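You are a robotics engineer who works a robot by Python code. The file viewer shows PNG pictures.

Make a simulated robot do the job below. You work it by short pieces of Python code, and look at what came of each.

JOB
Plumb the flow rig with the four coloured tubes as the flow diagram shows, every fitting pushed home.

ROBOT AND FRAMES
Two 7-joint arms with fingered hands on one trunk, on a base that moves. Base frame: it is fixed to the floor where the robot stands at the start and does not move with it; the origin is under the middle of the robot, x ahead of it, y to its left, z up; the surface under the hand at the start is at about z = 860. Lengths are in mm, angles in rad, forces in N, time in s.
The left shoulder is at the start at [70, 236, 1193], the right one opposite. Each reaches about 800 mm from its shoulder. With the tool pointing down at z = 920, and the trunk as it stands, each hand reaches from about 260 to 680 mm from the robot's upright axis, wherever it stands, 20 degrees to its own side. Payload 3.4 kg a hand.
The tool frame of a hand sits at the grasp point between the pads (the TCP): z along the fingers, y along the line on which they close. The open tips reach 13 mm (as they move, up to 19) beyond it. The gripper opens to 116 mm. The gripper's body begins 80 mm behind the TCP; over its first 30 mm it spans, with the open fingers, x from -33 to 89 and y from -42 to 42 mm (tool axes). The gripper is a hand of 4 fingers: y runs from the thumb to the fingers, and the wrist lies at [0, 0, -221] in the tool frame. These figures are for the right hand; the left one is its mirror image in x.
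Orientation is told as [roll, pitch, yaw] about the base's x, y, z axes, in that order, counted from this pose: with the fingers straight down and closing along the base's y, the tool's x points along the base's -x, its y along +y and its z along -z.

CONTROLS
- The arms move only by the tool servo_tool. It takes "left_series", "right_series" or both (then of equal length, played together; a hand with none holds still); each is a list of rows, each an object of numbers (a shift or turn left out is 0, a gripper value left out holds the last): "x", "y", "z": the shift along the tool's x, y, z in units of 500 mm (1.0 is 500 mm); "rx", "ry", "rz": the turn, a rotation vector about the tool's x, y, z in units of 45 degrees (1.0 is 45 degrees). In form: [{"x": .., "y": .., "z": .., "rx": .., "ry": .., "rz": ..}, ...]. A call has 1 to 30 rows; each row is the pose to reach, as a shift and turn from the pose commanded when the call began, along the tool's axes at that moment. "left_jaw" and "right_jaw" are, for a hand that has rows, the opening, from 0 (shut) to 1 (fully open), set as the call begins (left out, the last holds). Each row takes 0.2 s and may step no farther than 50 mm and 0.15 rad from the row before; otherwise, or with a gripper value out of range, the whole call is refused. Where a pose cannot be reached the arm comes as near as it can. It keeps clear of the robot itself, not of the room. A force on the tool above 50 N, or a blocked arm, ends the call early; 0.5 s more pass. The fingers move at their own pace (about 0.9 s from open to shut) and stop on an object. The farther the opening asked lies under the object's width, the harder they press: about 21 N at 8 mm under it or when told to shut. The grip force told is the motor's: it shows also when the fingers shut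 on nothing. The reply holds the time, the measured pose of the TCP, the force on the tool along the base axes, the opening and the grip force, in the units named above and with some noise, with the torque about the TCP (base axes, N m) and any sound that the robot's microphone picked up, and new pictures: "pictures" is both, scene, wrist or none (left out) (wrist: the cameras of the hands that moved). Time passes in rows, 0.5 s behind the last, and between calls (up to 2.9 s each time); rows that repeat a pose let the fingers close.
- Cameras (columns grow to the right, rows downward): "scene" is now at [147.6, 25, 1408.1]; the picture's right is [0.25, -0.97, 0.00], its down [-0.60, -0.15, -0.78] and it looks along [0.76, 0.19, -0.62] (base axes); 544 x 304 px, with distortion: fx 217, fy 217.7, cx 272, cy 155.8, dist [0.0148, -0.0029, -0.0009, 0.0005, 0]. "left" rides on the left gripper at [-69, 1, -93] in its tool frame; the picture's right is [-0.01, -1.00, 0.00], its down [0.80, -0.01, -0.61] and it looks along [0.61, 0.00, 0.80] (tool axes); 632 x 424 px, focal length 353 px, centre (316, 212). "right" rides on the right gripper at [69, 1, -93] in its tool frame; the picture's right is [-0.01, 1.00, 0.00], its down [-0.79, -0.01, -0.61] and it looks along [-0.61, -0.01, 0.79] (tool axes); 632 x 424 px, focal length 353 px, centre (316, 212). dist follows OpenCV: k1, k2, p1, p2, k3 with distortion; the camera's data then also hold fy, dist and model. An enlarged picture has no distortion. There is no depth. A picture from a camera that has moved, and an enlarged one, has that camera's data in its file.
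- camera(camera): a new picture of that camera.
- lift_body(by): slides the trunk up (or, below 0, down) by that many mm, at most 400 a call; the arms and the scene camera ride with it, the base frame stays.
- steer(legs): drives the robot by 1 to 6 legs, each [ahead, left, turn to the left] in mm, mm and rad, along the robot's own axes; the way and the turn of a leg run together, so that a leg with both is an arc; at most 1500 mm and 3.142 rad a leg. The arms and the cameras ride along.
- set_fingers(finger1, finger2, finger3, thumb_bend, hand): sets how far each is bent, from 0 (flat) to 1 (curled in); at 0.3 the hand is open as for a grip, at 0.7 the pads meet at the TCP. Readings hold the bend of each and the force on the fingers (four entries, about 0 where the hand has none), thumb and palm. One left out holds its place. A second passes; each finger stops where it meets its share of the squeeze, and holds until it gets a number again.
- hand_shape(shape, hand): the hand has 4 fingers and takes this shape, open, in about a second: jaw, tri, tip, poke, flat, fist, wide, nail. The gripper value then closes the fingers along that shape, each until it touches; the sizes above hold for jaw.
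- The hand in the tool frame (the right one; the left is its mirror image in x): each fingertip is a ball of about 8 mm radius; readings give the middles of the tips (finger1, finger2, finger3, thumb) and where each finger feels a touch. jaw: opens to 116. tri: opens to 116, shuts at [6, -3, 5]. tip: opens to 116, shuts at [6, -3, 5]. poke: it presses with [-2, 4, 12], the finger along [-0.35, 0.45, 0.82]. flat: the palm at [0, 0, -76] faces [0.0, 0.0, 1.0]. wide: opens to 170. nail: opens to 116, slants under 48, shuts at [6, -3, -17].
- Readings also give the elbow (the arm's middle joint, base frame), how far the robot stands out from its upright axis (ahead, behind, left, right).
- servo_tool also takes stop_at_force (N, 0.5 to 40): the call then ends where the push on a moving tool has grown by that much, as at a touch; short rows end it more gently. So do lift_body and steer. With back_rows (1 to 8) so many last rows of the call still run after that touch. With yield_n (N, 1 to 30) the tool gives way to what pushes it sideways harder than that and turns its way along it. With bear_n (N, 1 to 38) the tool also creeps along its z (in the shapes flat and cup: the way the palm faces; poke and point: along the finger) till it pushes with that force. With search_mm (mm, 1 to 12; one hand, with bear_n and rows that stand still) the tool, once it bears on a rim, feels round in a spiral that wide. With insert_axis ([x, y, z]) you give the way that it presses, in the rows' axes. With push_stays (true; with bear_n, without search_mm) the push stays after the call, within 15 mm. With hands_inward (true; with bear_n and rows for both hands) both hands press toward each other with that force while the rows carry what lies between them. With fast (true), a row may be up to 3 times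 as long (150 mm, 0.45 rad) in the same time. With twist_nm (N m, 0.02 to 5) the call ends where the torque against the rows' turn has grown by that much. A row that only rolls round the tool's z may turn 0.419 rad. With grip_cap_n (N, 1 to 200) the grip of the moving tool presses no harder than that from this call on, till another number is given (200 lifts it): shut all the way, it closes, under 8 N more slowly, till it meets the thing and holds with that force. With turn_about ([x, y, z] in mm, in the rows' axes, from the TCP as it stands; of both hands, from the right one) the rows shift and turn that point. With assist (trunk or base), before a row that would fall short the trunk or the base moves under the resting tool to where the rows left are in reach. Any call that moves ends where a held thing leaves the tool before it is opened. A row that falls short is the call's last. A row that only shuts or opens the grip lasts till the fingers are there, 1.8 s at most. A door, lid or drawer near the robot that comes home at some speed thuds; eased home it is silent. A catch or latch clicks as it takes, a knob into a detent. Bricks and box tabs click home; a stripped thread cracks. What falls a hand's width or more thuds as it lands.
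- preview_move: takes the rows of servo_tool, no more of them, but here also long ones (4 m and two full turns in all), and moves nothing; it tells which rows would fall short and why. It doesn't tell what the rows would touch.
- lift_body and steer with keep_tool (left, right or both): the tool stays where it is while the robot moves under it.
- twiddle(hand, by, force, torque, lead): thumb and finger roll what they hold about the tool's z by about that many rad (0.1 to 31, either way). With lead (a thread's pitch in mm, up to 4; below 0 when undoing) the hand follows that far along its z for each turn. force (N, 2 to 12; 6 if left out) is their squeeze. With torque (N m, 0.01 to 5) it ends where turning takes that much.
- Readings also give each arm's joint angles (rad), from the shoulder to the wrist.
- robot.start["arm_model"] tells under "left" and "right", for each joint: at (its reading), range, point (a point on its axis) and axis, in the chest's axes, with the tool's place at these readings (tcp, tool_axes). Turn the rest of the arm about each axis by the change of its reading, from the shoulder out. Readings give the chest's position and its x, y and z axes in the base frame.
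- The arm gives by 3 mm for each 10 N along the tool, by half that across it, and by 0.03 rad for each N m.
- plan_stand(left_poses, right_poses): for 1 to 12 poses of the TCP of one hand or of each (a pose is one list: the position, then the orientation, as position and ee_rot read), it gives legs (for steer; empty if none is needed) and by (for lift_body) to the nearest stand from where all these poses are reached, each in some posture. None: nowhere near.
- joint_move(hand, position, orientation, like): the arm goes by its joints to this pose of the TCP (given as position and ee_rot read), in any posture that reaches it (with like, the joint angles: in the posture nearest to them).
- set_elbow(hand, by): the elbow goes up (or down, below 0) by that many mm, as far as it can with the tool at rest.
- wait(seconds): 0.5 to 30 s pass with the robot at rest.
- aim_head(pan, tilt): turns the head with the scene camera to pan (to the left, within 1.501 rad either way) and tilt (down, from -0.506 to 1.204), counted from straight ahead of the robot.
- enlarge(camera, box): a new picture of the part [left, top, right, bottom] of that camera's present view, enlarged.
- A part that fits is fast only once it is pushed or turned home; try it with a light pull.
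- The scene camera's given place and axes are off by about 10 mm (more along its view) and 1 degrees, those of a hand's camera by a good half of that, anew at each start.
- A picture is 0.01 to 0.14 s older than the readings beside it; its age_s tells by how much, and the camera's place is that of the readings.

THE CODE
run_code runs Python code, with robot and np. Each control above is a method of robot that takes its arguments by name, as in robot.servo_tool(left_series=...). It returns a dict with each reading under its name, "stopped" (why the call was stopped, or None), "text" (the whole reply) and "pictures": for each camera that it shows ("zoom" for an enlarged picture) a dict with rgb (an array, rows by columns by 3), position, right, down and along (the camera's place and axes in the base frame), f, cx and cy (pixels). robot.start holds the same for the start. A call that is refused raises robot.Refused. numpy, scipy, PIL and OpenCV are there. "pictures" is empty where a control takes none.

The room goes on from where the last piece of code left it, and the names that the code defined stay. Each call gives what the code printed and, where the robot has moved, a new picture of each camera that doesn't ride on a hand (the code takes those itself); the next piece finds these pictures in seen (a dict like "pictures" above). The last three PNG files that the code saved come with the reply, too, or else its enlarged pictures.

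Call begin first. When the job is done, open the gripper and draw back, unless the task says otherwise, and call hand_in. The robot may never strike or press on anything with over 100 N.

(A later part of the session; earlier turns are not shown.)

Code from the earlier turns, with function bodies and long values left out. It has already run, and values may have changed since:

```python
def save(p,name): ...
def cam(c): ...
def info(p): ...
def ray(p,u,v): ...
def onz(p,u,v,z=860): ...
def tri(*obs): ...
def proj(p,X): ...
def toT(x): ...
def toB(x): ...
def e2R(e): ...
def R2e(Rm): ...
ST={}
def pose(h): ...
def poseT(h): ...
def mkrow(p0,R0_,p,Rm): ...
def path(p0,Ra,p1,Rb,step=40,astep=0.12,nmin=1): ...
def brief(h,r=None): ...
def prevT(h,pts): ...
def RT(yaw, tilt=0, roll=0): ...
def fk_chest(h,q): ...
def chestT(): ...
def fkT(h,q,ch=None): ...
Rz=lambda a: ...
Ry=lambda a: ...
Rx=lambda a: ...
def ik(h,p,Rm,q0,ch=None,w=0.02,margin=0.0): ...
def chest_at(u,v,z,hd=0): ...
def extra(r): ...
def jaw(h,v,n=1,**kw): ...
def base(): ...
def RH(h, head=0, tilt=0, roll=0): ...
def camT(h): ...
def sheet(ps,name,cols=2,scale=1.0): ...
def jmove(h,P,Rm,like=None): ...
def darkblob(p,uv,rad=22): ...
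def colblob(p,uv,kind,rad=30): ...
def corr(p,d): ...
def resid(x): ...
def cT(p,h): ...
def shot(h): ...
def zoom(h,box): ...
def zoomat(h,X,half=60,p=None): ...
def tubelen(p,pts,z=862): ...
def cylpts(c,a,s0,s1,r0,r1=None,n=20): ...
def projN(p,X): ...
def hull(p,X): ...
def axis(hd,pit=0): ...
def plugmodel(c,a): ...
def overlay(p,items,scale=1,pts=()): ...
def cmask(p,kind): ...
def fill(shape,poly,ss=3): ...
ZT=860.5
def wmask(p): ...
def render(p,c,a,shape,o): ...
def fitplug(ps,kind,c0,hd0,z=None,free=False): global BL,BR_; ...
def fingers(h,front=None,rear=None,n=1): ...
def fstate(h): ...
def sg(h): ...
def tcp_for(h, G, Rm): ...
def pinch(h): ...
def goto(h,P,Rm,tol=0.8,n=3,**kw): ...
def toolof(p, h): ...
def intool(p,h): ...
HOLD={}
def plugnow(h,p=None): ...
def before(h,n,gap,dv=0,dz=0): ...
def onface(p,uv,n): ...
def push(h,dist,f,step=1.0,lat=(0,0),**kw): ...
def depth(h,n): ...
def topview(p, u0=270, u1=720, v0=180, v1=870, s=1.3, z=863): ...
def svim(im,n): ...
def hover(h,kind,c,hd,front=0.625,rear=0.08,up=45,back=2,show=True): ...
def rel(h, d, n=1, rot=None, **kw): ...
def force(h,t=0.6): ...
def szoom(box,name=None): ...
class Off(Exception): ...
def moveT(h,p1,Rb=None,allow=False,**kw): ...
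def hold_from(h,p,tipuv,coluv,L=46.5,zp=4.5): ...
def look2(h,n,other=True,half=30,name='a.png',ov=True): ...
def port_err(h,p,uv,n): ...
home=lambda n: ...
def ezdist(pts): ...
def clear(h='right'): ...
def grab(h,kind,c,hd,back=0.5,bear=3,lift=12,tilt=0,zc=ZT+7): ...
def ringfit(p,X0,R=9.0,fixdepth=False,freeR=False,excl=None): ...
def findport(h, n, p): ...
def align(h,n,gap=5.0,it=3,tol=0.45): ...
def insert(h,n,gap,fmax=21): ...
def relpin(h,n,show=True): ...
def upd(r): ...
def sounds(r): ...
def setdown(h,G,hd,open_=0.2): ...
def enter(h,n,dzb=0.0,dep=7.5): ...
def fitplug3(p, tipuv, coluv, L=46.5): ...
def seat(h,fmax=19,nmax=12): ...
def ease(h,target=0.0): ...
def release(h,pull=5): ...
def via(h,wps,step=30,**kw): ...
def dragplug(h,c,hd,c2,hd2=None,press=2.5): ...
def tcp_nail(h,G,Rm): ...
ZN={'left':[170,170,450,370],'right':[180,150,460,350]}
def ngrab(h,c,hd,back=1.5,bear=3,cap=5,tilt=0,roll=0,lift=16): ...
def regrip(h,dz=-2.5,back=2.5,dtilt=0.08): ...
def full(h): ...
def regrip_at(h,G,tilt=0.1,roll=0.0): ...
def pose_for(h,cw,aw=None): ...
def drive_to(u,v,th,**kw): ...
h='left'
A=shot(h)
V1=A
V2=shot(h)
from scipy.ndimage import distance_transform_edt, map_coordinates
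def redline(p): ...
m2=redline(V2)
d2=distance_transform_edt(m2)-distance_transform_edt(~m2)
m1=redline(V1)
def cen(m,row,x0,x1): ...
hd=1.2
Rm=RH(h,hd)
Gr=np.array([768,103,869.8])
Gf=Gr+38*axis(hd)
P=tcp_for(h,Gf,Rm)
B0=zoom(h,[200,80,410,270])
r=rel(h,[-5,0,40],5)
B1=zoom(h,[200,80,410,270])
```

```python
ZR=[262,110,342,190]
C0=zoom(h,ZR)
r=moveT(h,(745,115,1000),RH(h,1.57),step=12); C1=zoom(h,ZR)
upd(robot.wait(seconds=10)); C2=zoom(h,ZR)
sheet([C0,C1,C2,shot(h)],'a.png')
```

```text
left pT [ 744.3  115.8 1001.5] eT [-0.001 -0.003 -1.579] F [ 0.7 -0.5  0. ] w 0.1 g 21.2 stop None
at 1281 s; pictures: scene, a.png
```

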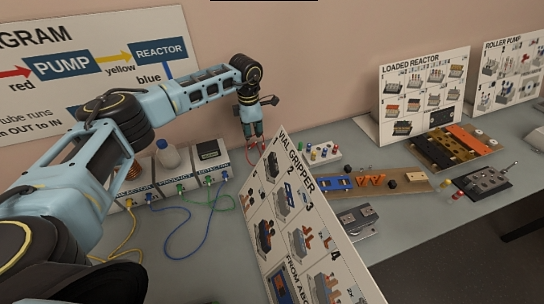

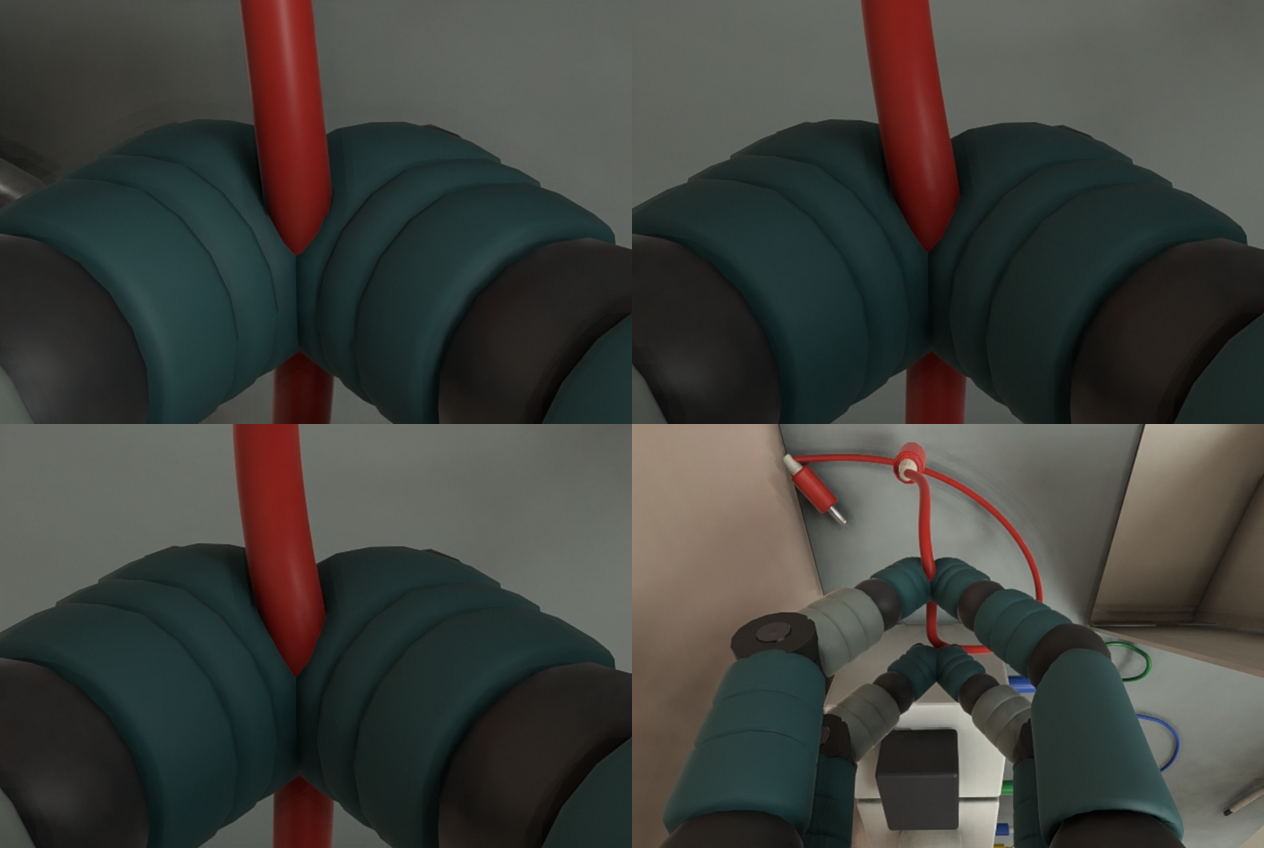

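```python
r=moveT(h,(735,110,1140),RH(h,1.57),step=12); C0=zoom(h,ZR)
r=upd(robot.lift_body(by=100)); brief(h,r); C1=zoom(h,ZR)
r=upd(robot.lift_body(by=70)); brief(h,r)
r=moveT(h,(715,120,1335),RH(h,1.57),step=8); print(ST['left_joint angles'],ST['chest position'])
C2=zoom(h,ZR); sheet([C0,C2,szoom([150,20,400,270]),shot(h)],'a.png')
```

```text
left pT [ 733.8  109.1 1141.2] eT [-0.003 -0.003 -1.571] F [ 0.2 -0.  -0.7] w 0.1 g 21.0 stop None
left pT [ 734.9  109.  1239.2] eT [-0.003 -0.003 -1.571] F [-0.1 -0.3 -0.2] w 0.1 g 21.0 stop None
left pT [ 733.9  108.5 1280.4] eT [-0.003 -0.003 -1.571] F [-0.5  0.6 -1. ] w 0.1 g 20.9 stop None
left pT [ 713.3  120.7 1334.7] eT [ 0.005  0.007 -1.57 ] F [-0.3 -0.3 -0.2] w 0.1 g 21.0 stop None
[1.677, 0.812, -1.34, 1.299, -1.588, 1.888, -1.847] [228.2, 226.3, 1436.0]
at 1290 s; pictures: scene, a.png
```

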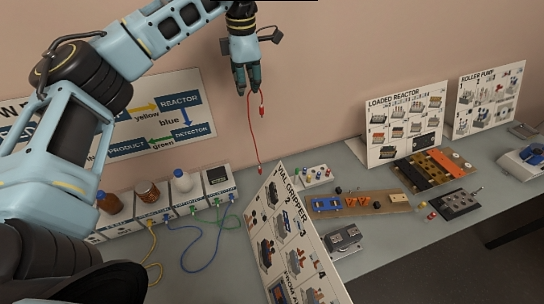

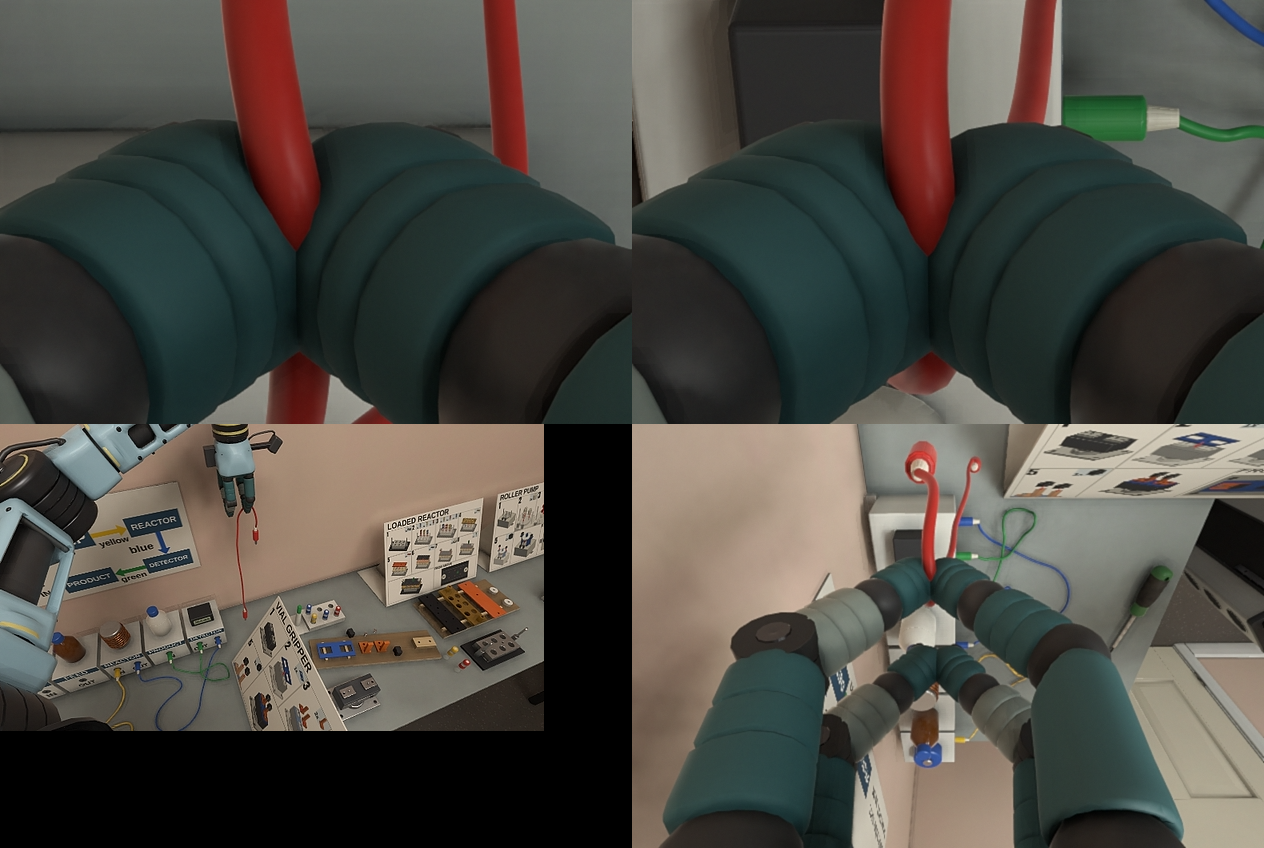

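```python
Rm=RH(h,1.57)
via(h,[((665,180,1335),Rm),((640,260,1330),Rm),((600,310,1325),Rm)],step=14); print(ST['left_joint angles'])
r=upd(robot.steer(legs=[[0,0,0.8]])); print(r['stopped']); base(); brief(h); print(ST['left_joint angles'])
r=upd(robot.aim_head(pan=0.55,tilt=0.95))
sheet([zoom(h,ZR),shot(h)],'a.png')
```

```text
left pT [ 601.   310.3 1326.3] eT [ 0.004 -0.005 -1.57 ] F [ 0.4 -0.1  0. ] w 0.1 g 21.4 stop None
[1.593, 1.602, -1.19, 2.231, -1.321, 1.883, -1.67]
None
base [112.9 303.1] 0.001 chest z 1436.0
left pT [ 446.6  659.9 1325.9] eT [ 0.003 -0.001 -0.764] F [ 1.2  0.1 -0.4] w 0.1 g 21.1 stop None
[1.593, 1.6, -1.19, 2.231, -1.319, 1.883, -1.669]
at 1301 s; pictures: scene, a.png
```

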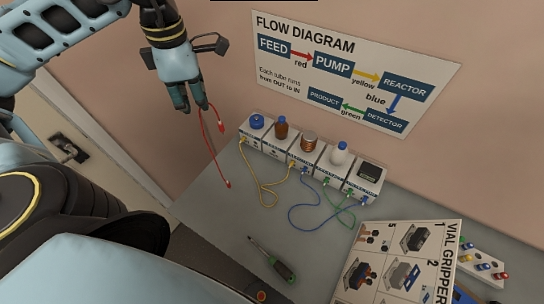

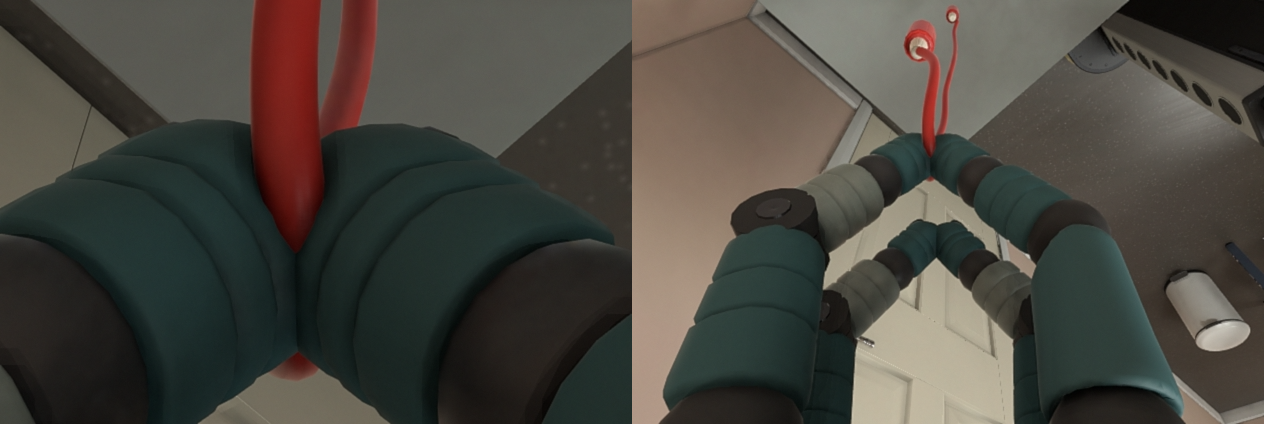

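```python
Rm=RH(h,2.9)
via(h,[((550,760,1320),Rm)],step=14)
r=upd(robot.lift_body(by=-85)); brief(h,r)
S0=szoom([130,80,330,260])
via(h,[((540,760,1215),Rm),((470,758,1150),Rm),((400,750,1075),Rm)],step=9); S1=szoom([130,80,330,260])
print(ST['left_joint angles'])
sheet([S0,S1,shot(h)],'a.png')
```

```text
left pT [ 550.   757.7 1323.1] eT [ 0.003 -0.    -0.242] F [ 0.1 -0.1 -0.1] w 0.1 g 21.2 stop None
left pT [ 549.4  759.4 1239.2] eT [ 0.005 -0.002 -0.242] F [ 0.8  0.1 -1.1] w 0.1 g 21.3 stop None
left pT [ 401.5  748.  1073.3] eT [-0.009  0.    -0.245] F [-1.  -0.1 -0.9] w 0.1 g 21.1 stop None
[1.285, 1.953, -1.539, 2.227, -1.623, 1.318, -1.536]
at 1316 s; pictures: scene, a.png
```

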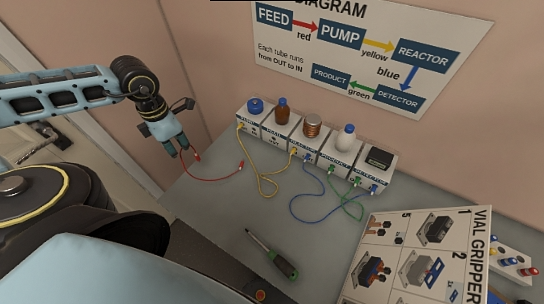

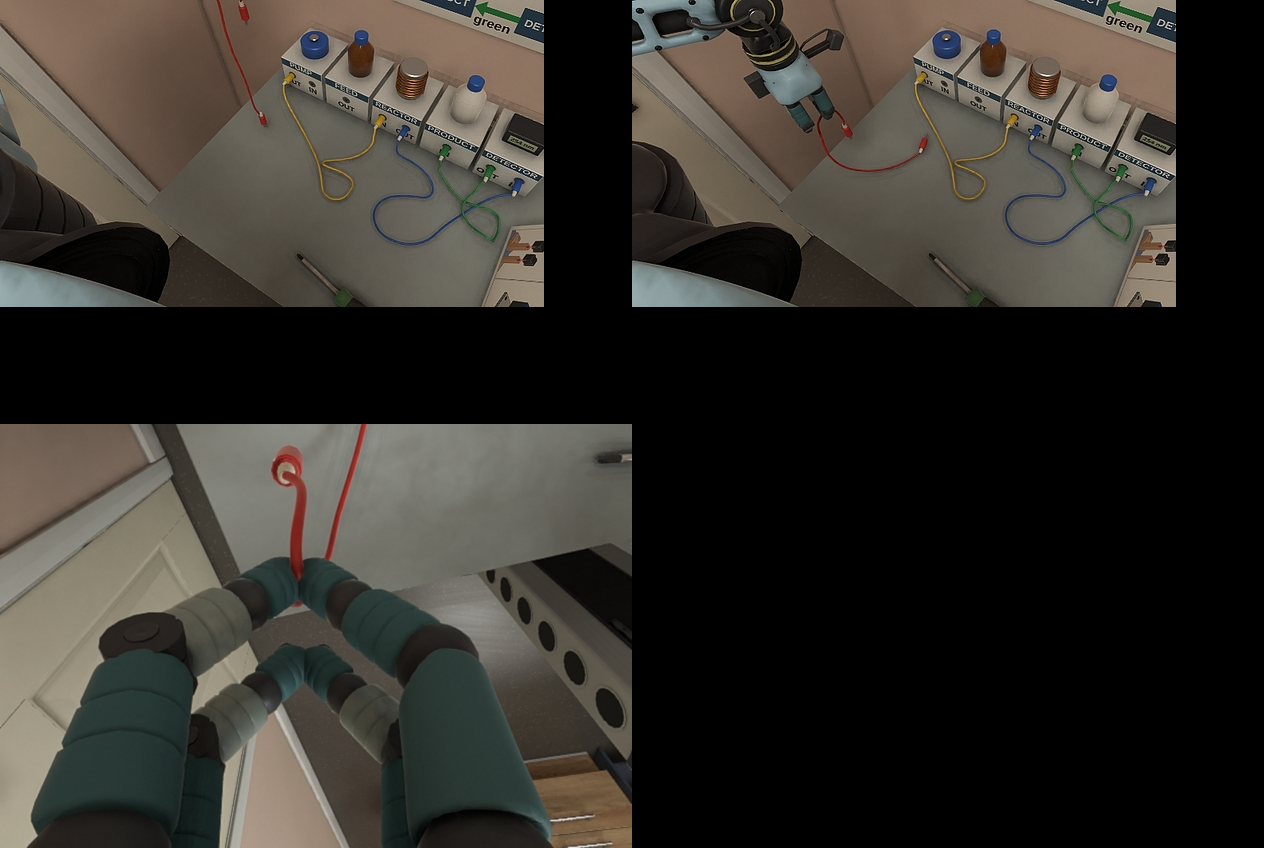

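```python
Rm=RH(h,3.14)
via(h,[((385,700,1030),Rm),((460,665,995),Rm)],step=9); S0=szoom([150,110,330,250])
via(h,[((455,665,965),Rm),((415,665,915),Rm)],step=7); S1=szoom([150,110,330,250])
print(ST['left_joint angles'])
sheet([S0,S1,shot(h)],'a.png')
```

```text
left pT [458.4 665.5 994.8] eT [ 0.004 -0.001  0.005] F [-0.2 -0.2  0.1] w 0.1 g 20.7 stop None
left pT [416.7 665.1 914.2] eT [ 0.002  0.    -0.005] F [-0.5  0.6 -0.1] w 0.1 g 21.6 stop None
[0.991, 1.501, -1.742, 2.098, -2.049, 0.965, -0.826]
at 1324 s; pictures: scene, a.png
```

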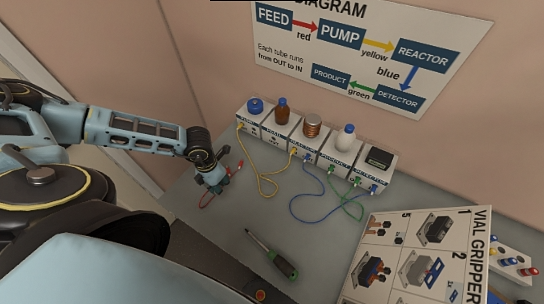

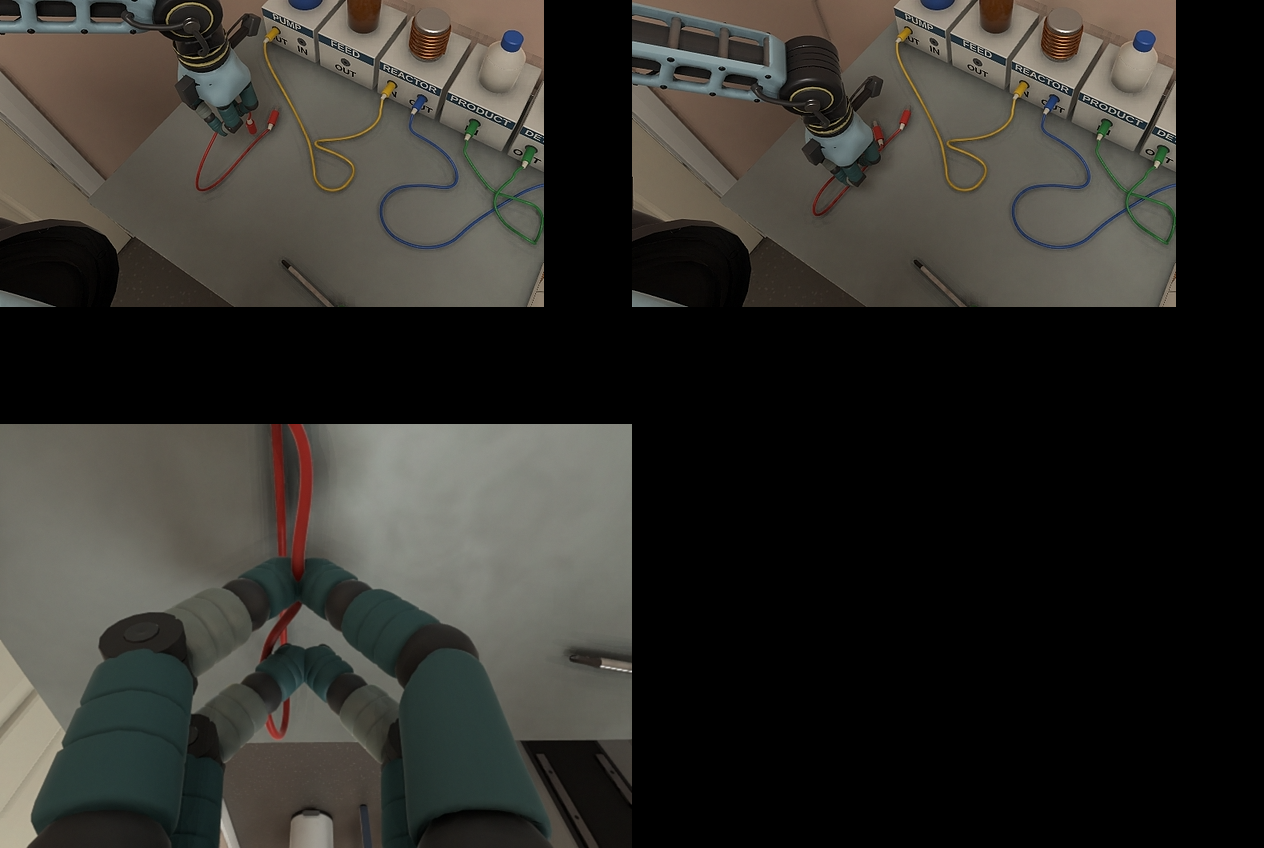

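```python
via(h,[((440,680,975),Rm),((455,765,975),Rm),((450,770,950),Rm),((420,765,912),Rm),((400,762,888),Rm)],step=7); S1=szoom([150,110,330,250])
sheet([S1,shot(h)],'a.png')
```

```text
left pT [398.7 760.5 889.1] eT [ 0.002  0.    -0.005] F [-1.4  0.1  0.1] w 0.1 g 20.6 stop None
at 1333 s; pictures: scene, a.png
```

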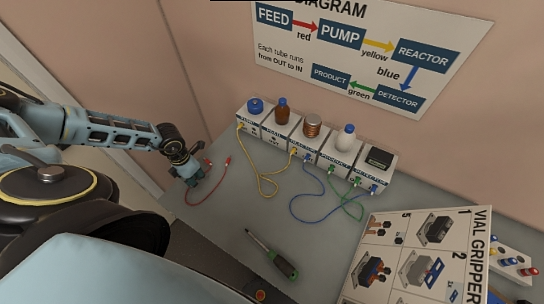

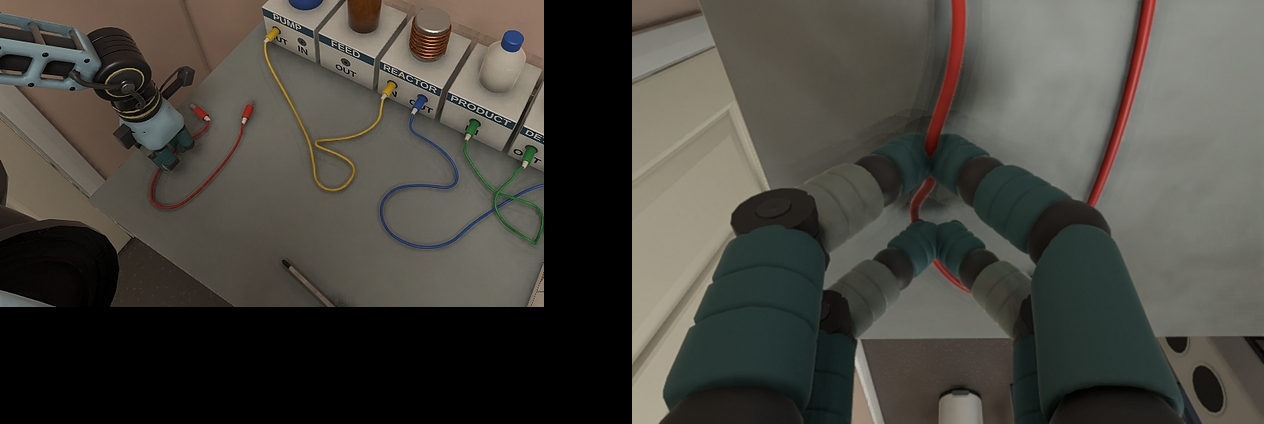

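```python
via(h,[((372,780,884),Rm)],step=5)
jaw(h,0.2,n=4)
r=rel(h,[0,0,120],8); brief(h,r)
S1=szoom([150,110,330,250]); sheet([S1,shot(h)],'a.png'); print(ST['left_joint angles'])
```

```text
left pT [371.4 781.1 883. ] eT [ 0.001 -0.002  0.004] F [0.  0.2 0.9] w 0.1 g 21.3 stop None
left pT [371.5 781.1 882.9] eT [ 0.001 -0.002  0.002] F [ 0.  -0.1 -0.2] w 23.6 g 0.0 stop None
left pT [ 373.5  783.4 1004.4] eT [ 0.003 -0.002  0.002] F [-0.7  0.8  0. ] w 23.6 g 0.1 stop None
[0.953, 1.969, -1.534, 2.131, -1.667, 0.991, -1.375]
at 1339 s; pictures: scene, a.png
```

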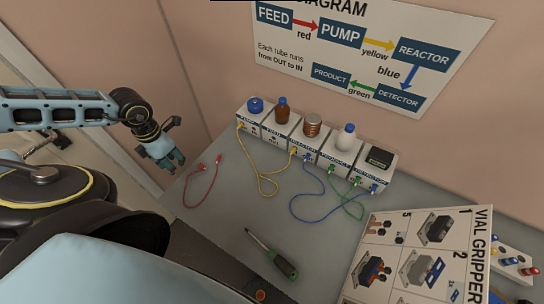

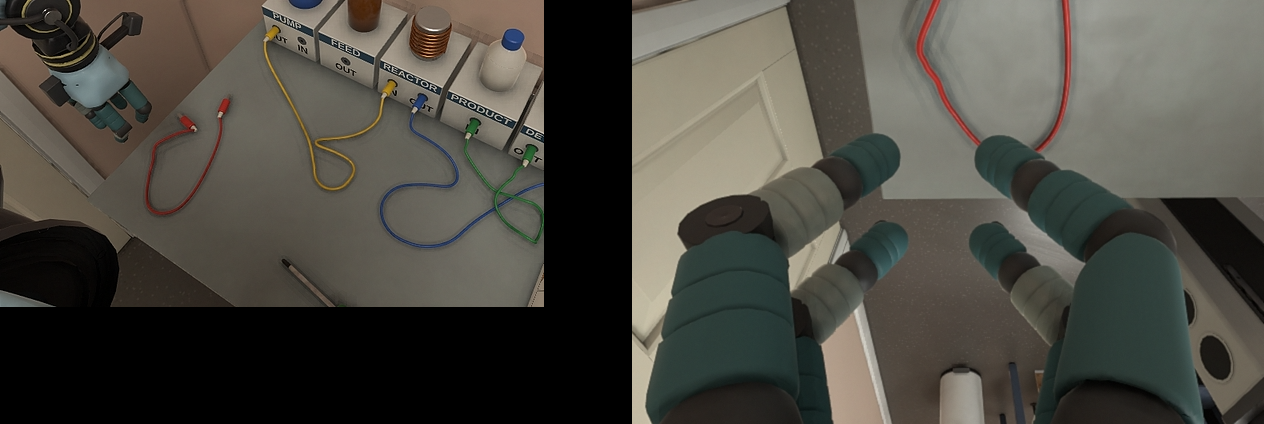

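```python
moveT(h,(450,680,1100),RH(h,4.2),step=30,astep=0.14)
moveT(h,(500,560,1110),RH(h,5.3),step=30,astep=0.14)
moveT(h,(500,540,1110),RH(h,0,-0.2),step=30,astep=0.14); print(ST['left_joint angles'])
r=drive_to(84,510,0)
r=upd(robot.lift_body(by=float(1288-ST['chest position'][2]))); brief(h,r); print(clear('right'))
upd(robot.hand_shape(shape='wide',hand=h))
moveT(h,(470,745,1020),RH(h,0,-0.42),step=20); print(ST['left_joint angles'])
A=shot(h); save(A,'l.png'); svim(topview(A,290,700,580,860,2.0,z=ZT+5),'t.png')
```

```text
left pT [ 448.7  676.7 1100.1] eT [-0.001  0.007  1.06 ] F [-0.3  0.3  0.2] w 23.6 g 0.1 stop None
left pT [ 501.1  562.1 1109.3] eT [-0.001 -0.004  2.158] F [-0.2  0.1 -0.7] w 23.6 g 0.1 stop None
left pT [ 499.1  540.9 1110.4] eT [ 0.007 -0.199 -3.14 ] F [ 0.6  0.7 -0.4] w 23.6 g 0.1 stop None
[1.218, 1.056, -1.234, 2.012, -1.552, 1.78, 2.515]
base [112.8 303. ] 0.001 chest z 1348.7
None
base [ 85.  509.2] 0.006 chest z 1347.9
left pT [ 470.2  750.7 1050.4] eT [ 0.008 -0.199 -3.137] F [ 0.3 -0.3  0.3] w 23.6 g 0.0 stop None
248
left pT [ 472.   745.7 1021.1] eT [ 0.002 -0.42   3.14 ] F [-0.3  0.3 -1.1] w 170.2 g 0.1 stop None
[1.213, 0.915, -1.323, 1.77, -1.477, 1.852, 2.435]
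at 1352 s; pictures: scene, l.png, t.png
```

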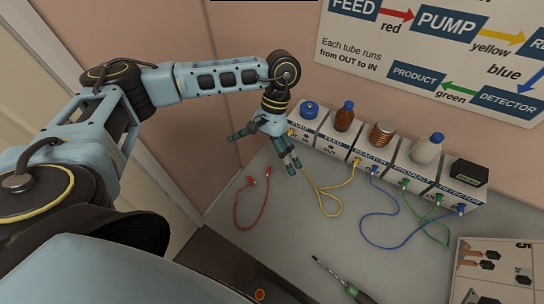

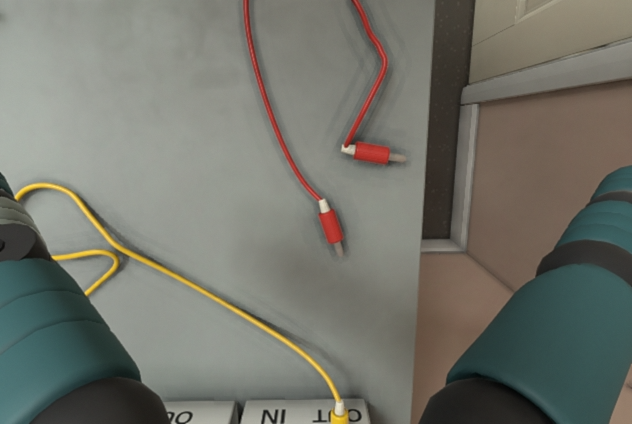

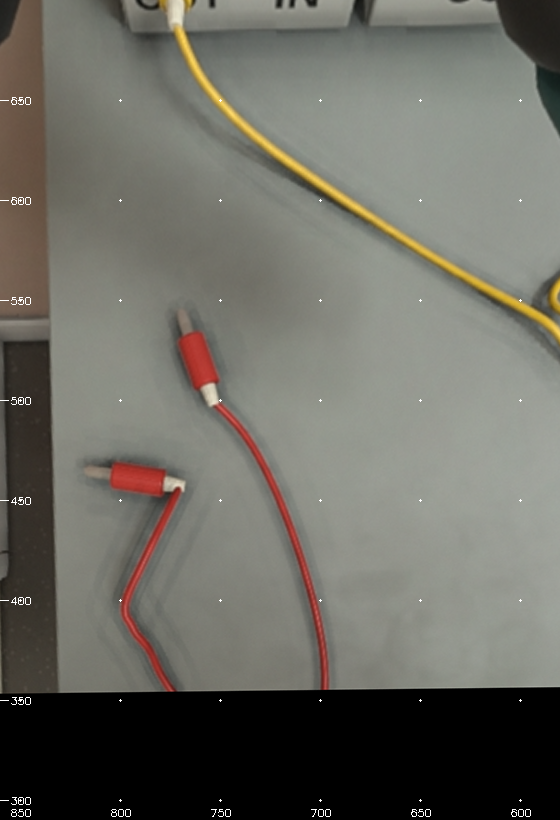

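```python
ROLL=0
upd(robot.hand_shape(shape='nail',hand=h)); jaw(h,0.19,n=6)
c,hd=hover(h,'red',np.array([521,761,0]),0.33,front=None,up=15)
```

```text
left pT [ 469.9  745.1 1021.7] eT [ 0.003 -0.416  3.139] F [ 0.3 -0.2  0.4] w 22.0 g 0.1 stop None
left pT [500.  754.8 887.1] eT [-0.004 -0.01  -2.811] F [-0.1  0.8  0.2] w 22.0 g 0.1 stop None
plug [518.201 760.957 867.5  ] 0.346 0.894 [0.969, 0.997, -1.422, 1.861, -1.986, 1.326, 2.787]
at 1358 s; pictures: scene, a.png
```

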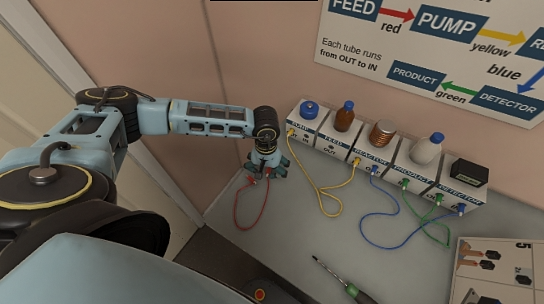

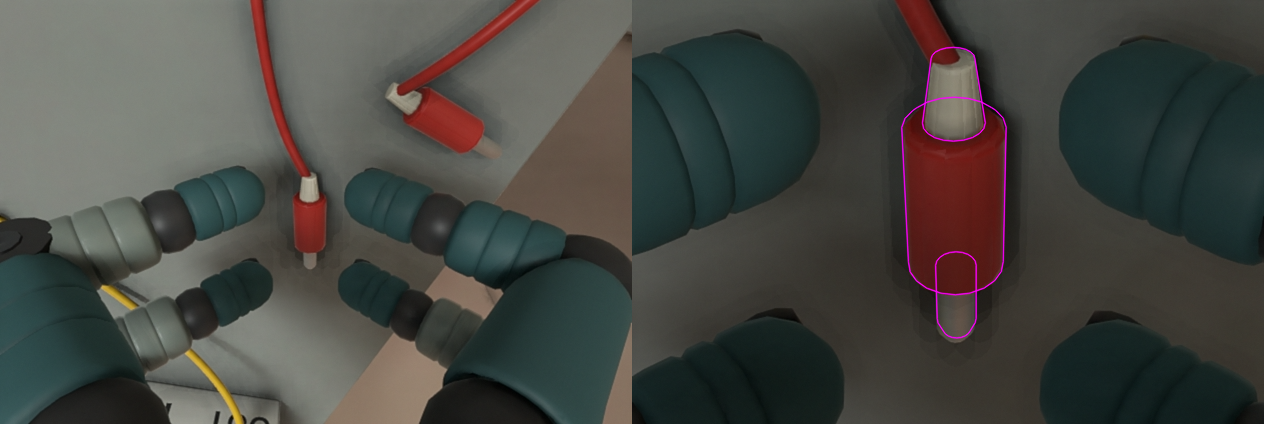

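```python
G3=ngrab(h,c,hd,back=1.0,tilt=-0.11,cap=6)
sheet(list(G3),'a.png'); save(G3[2],'z.png')
```

```text
left pT [498.6 753.6 874.4] eT [-0.001 -0.101 -2.796] F [-0.2  0.2  0.7] w 22.0 g 0.0 stop None
left pT [497.2 753.6 862.7] eT [ 0.002 -0.11  -2.796] F [0.5 0.2 0.4] w 22.0 g 0.1 stop None
left pT [499.4 754.6 854.6] eT [ 0.001 -0.108 -2.796] F [-0.6 -1.   0.2] w 22.4 g 0.1 stop stopped in row 6 (left hand): the force on the tool changed by as much as was asked; the commanded pose now lies on the row's line, as far along as the tool got
left pT [499.2 754.6 854.3] eT [ 0.003 -0.106 -2.794] F [-0.3  0.5  3.1] w 1.9 g 6.4 stop None
[[-18.7, 5.4, -19.4], [18.6, 12.1, -16.6], [19.3, -12.4, -17.3], [-17.9, -5.7, -18.8]] [0.0, 8.2, 9.1, 0.1, 0.0, 0.0]
left pT [499.5 755.1 868.8] eT [-0.001 -0.109 -2.794] F [-0.   0.1 -0.3] w 1.3 g 5.7 stop None
[[-18.7, 5.4, -19.4], [18.6, 12.1, -16.6], [19.3, -12.4, -17.3], [-17.9, -5.7, -18.8]] [0.0, 6.7, 6.9, 0.0, 0.0, 0.0]
at 1367 s; pictures: scene, a.png, z.png
```

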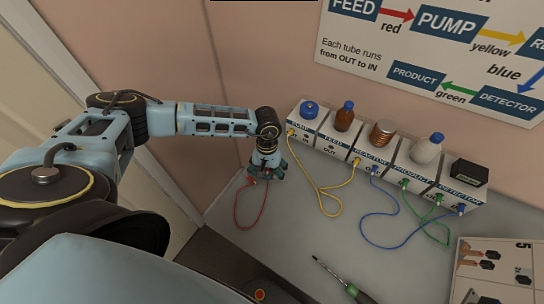

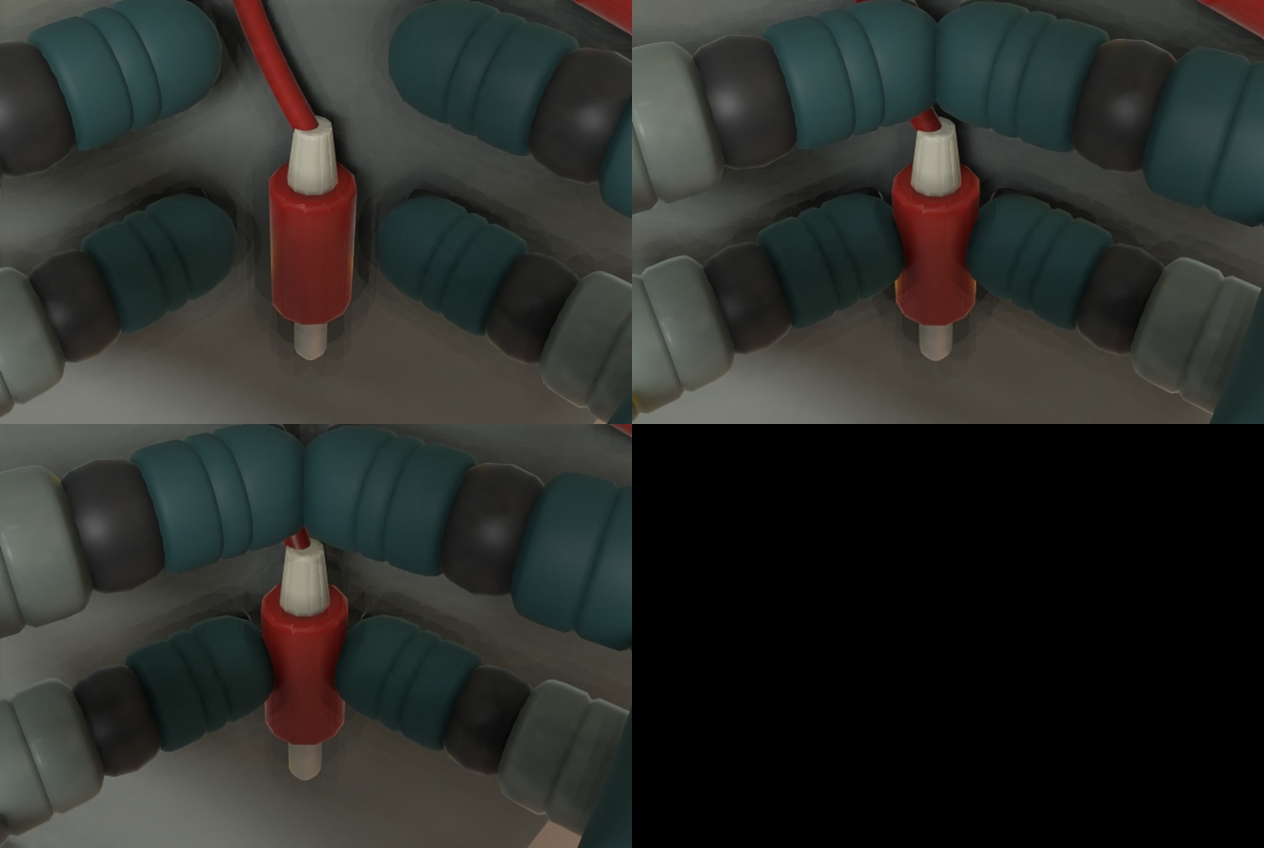

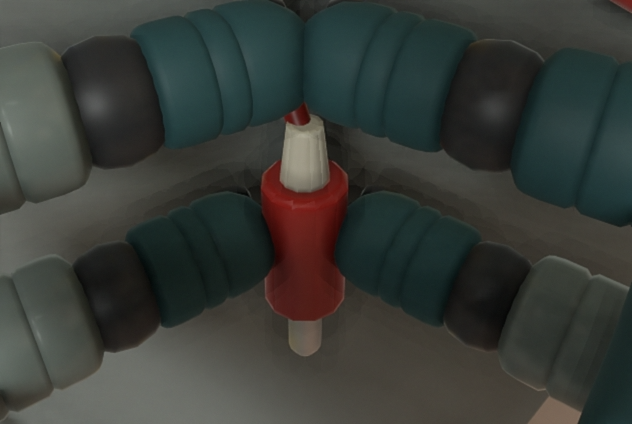

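```python
HOLD[h]=hold_from(h,G3[2],(305.5,340),(304.5,122),zp=-16.2); print(HOLD[h])
n='FEED_OUT'
P,Rm=before(h,n,25); print(P,R2e(Rm))
p0,Ra=poseT(h)
via(h,[(p0+[0,-5,50],Ra),(P+[-50,20,20],Rm),(P,Rm)],step=13)
moveT(h,*before(h,n,9),step=6,hold=1)
z=zoom(h,ZN[h]); sheet([overlay(z,[plugnow(h,z)]),shot(h)],'a.png'); print(ST['left_joint angles'],ST['left_finger forces'])
```

```text
(array([ 17.95 ,   1.33 , -16.085]), array([ 0.994,  0.   , -0.108]))
[617.037 621.282 891.554] [-0.    -0.109 -3.118]
left pT [615.8 619.6 890.4] eT [-0.005 -0.117 -3.117] F [-0.4  0.1 -0.6] w 1.3 g 6.1 stop None
left pT [633.1 622.3 892.4] eT [ 0.001 -0.103 -3.114] F [-0.3  0.3  0.3] w 1.3 g 5.7 stop None
[1.154, 0.223, -1.401, 0.887, -1.868, 1.45, 2.246] [0.0, 6.7, 6.8, 0.1, 0.1, 0.0]
at 1373 s; pictures: scene, a.png
```

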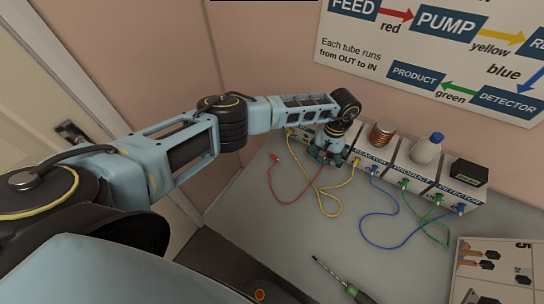

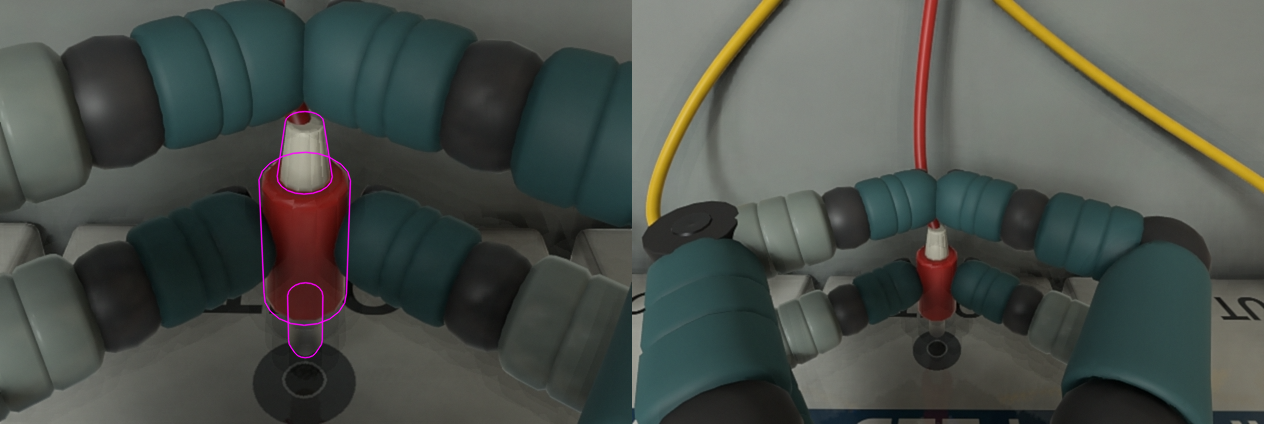

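```python
jaw(h,0.0,n=2,grip_cap_n=12)
ok=enter(h,n,dzb=0.6); print(ok)
```

```text
left pT [632.5 622.5 892.8] eT [-0.001 -0.102 -3.116] F [-0.1 -0.5 -0.7] w 0.7 g 11.8 stop None
  port from pin [ 9.21 -0.27 -0.54] 53 53
  port from pin [ 3.13 -0.15 -0.84] 53 53
  port from pin [ 3.79 -0.71 -0.07] 53 53
  port from pin [4.68 0.04 0.66] 53 53
  in 5.8 [-1.696  0.119  0.6  ] [12.5, 11.0] stopped in row 14 (left hand): the force on the tool changed by as much as was asked; the commanded pose now lies on the row's line, as far along as the tool got
True
at 1382 s; pictures: scene, a.png
```

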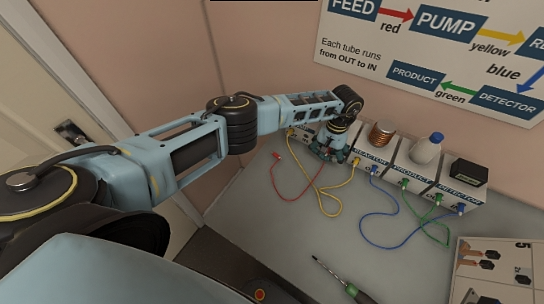

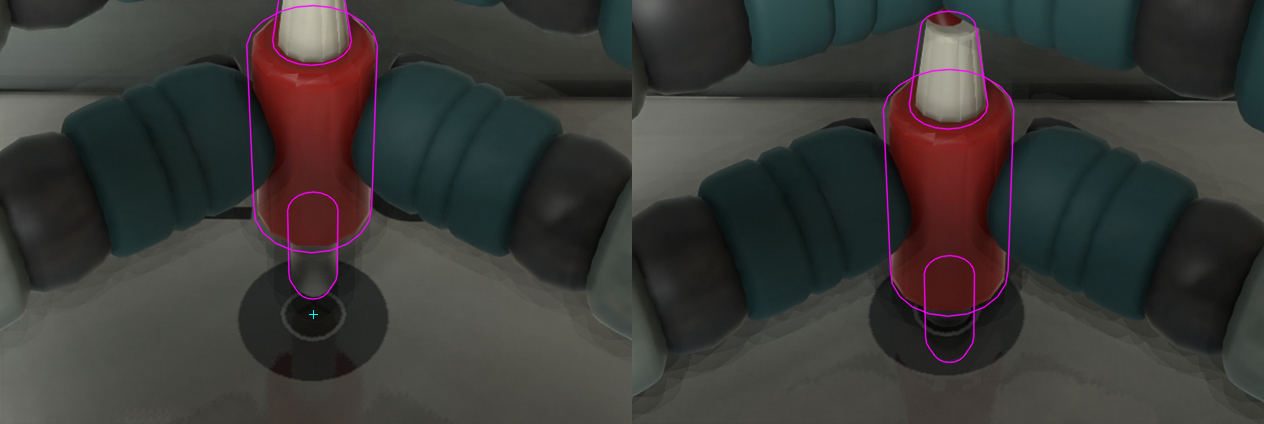

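```python
r=upd(robot.servo_tool(left_series=[dict(x=0)],grip_cap_n=200))
R0_=regrip(h,dz=-2,back=2,dtilt=0.15)
ok=seat(h); print(ok)
sheet([R0_[0],R0_[1],zoom(h,ZN[h])],'a.png')
```

```text
eased [-0.4 -0.2  1.7] [650.4 621.6 892.4]
left pT [648.2 622.2 890.6] eT [-0.002 -0.102 -3.116] F [-0.7  0.  -1.2] w 22.0 g 0.0 stop None
left pT [647.5 621.9 887.1] eT [ 0.     0.047 -3.116] F [-0.   0.1  0.1] w 1.6 g 21.1 stop None
[[-19.1, 5.0, -20.0], [19.7, 12.6, -18.9], [18.9, -11.3, -19.1], [-19.1, -5.2, -19.6]] [0.1, 16.2, 16.4, 0.1, 0.0, 0.1]
  +0.5 [-5.   0.5 -0.6] [16.2, 16.7] 
  +0.7 [-7.7  0.3 -0.4] [16.5, 16.5] 
  +2.7 [-10.2  -0.   -0.6] [16.4, 16.7] 
  +3.5 [-13.3   0.3  -0.7] [16.2, 16.6] 
  ** heard: snap
  +5.2 [-9.8 -1.  -0.1] [16.5, 17.0] 
  +8.1 [-12.1   1.9   1.5] [16.9, 18.7] 
  +9.0 [-17.1   1.    3. ] [17.4, 19.7] 
True
at 1402 s; pictures: scene, a.png
```

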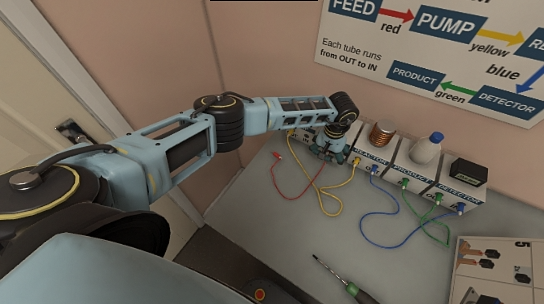

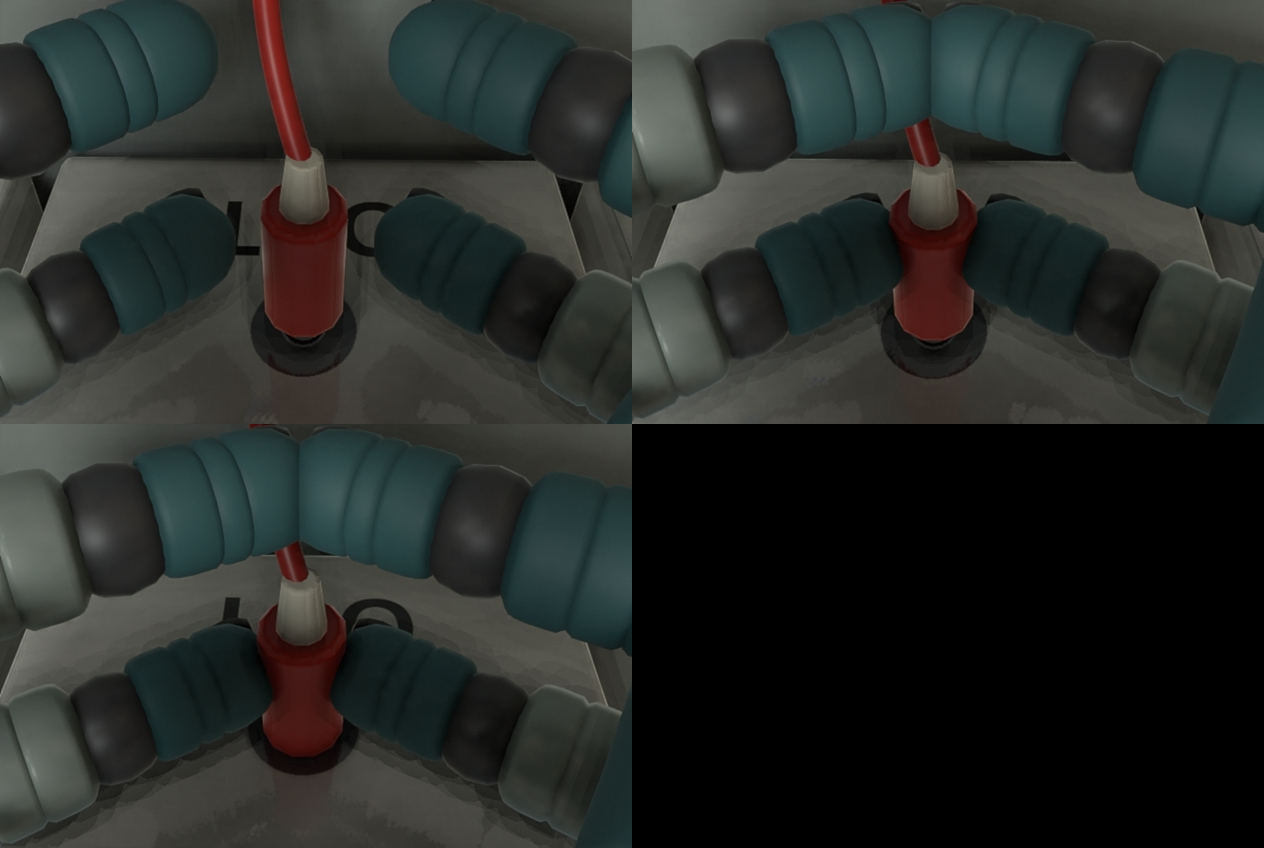

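```python
release(h,pull=4)
F1=zoom(h,[215,130,400,380])
moveT(h,(560,660,1010),RH(h,0,-0.2),step=25)
moveT(h,(440,760,1020),RH(h,0,-0.42),step=25); upd(robot.hand_shape(shape='wide',hand=h))
A=shot(h); sheet([F1,A],'a.png'); svim(topview(A,290,700,580,860,2.0,z=ZT+5),'t.png')
```

```text
eased [0.8 1.1 1.7] [654.1 621.6 887.4]
  eased [ 5.1 -0.4  0.2] [653.7 621.5 887.7]
  eased [0.7 2.1 0.7] [654.1 621.4 887.4]
left pT [654.  621.8 887.3] eT [ 0.001  0.047 -3.116] F [ 0.7 -0.3 -0.4] w 26.0 g 0.0 stop None
left pT [646.  620.9 926.1] eT [ 0.001  0.049 -3.116] F [-1.1 -1.3  1.1] w 26.0 g 0.0 stop None
left pT [ 561.   661.6 1011.2] eT [ 0.003 -0.201  3.139] F [ 0.2 -0.5  0.4] w 26.0 g 0.2 stop None
left pT [ 439.7  761.6 1019.9] eT [ 0.001 -0.421  3.139] F [-0.8  0.2  0.2] w 26.0 g 0.0 stop None
at 1422 s; pictures: scene, a.png, t.png
```

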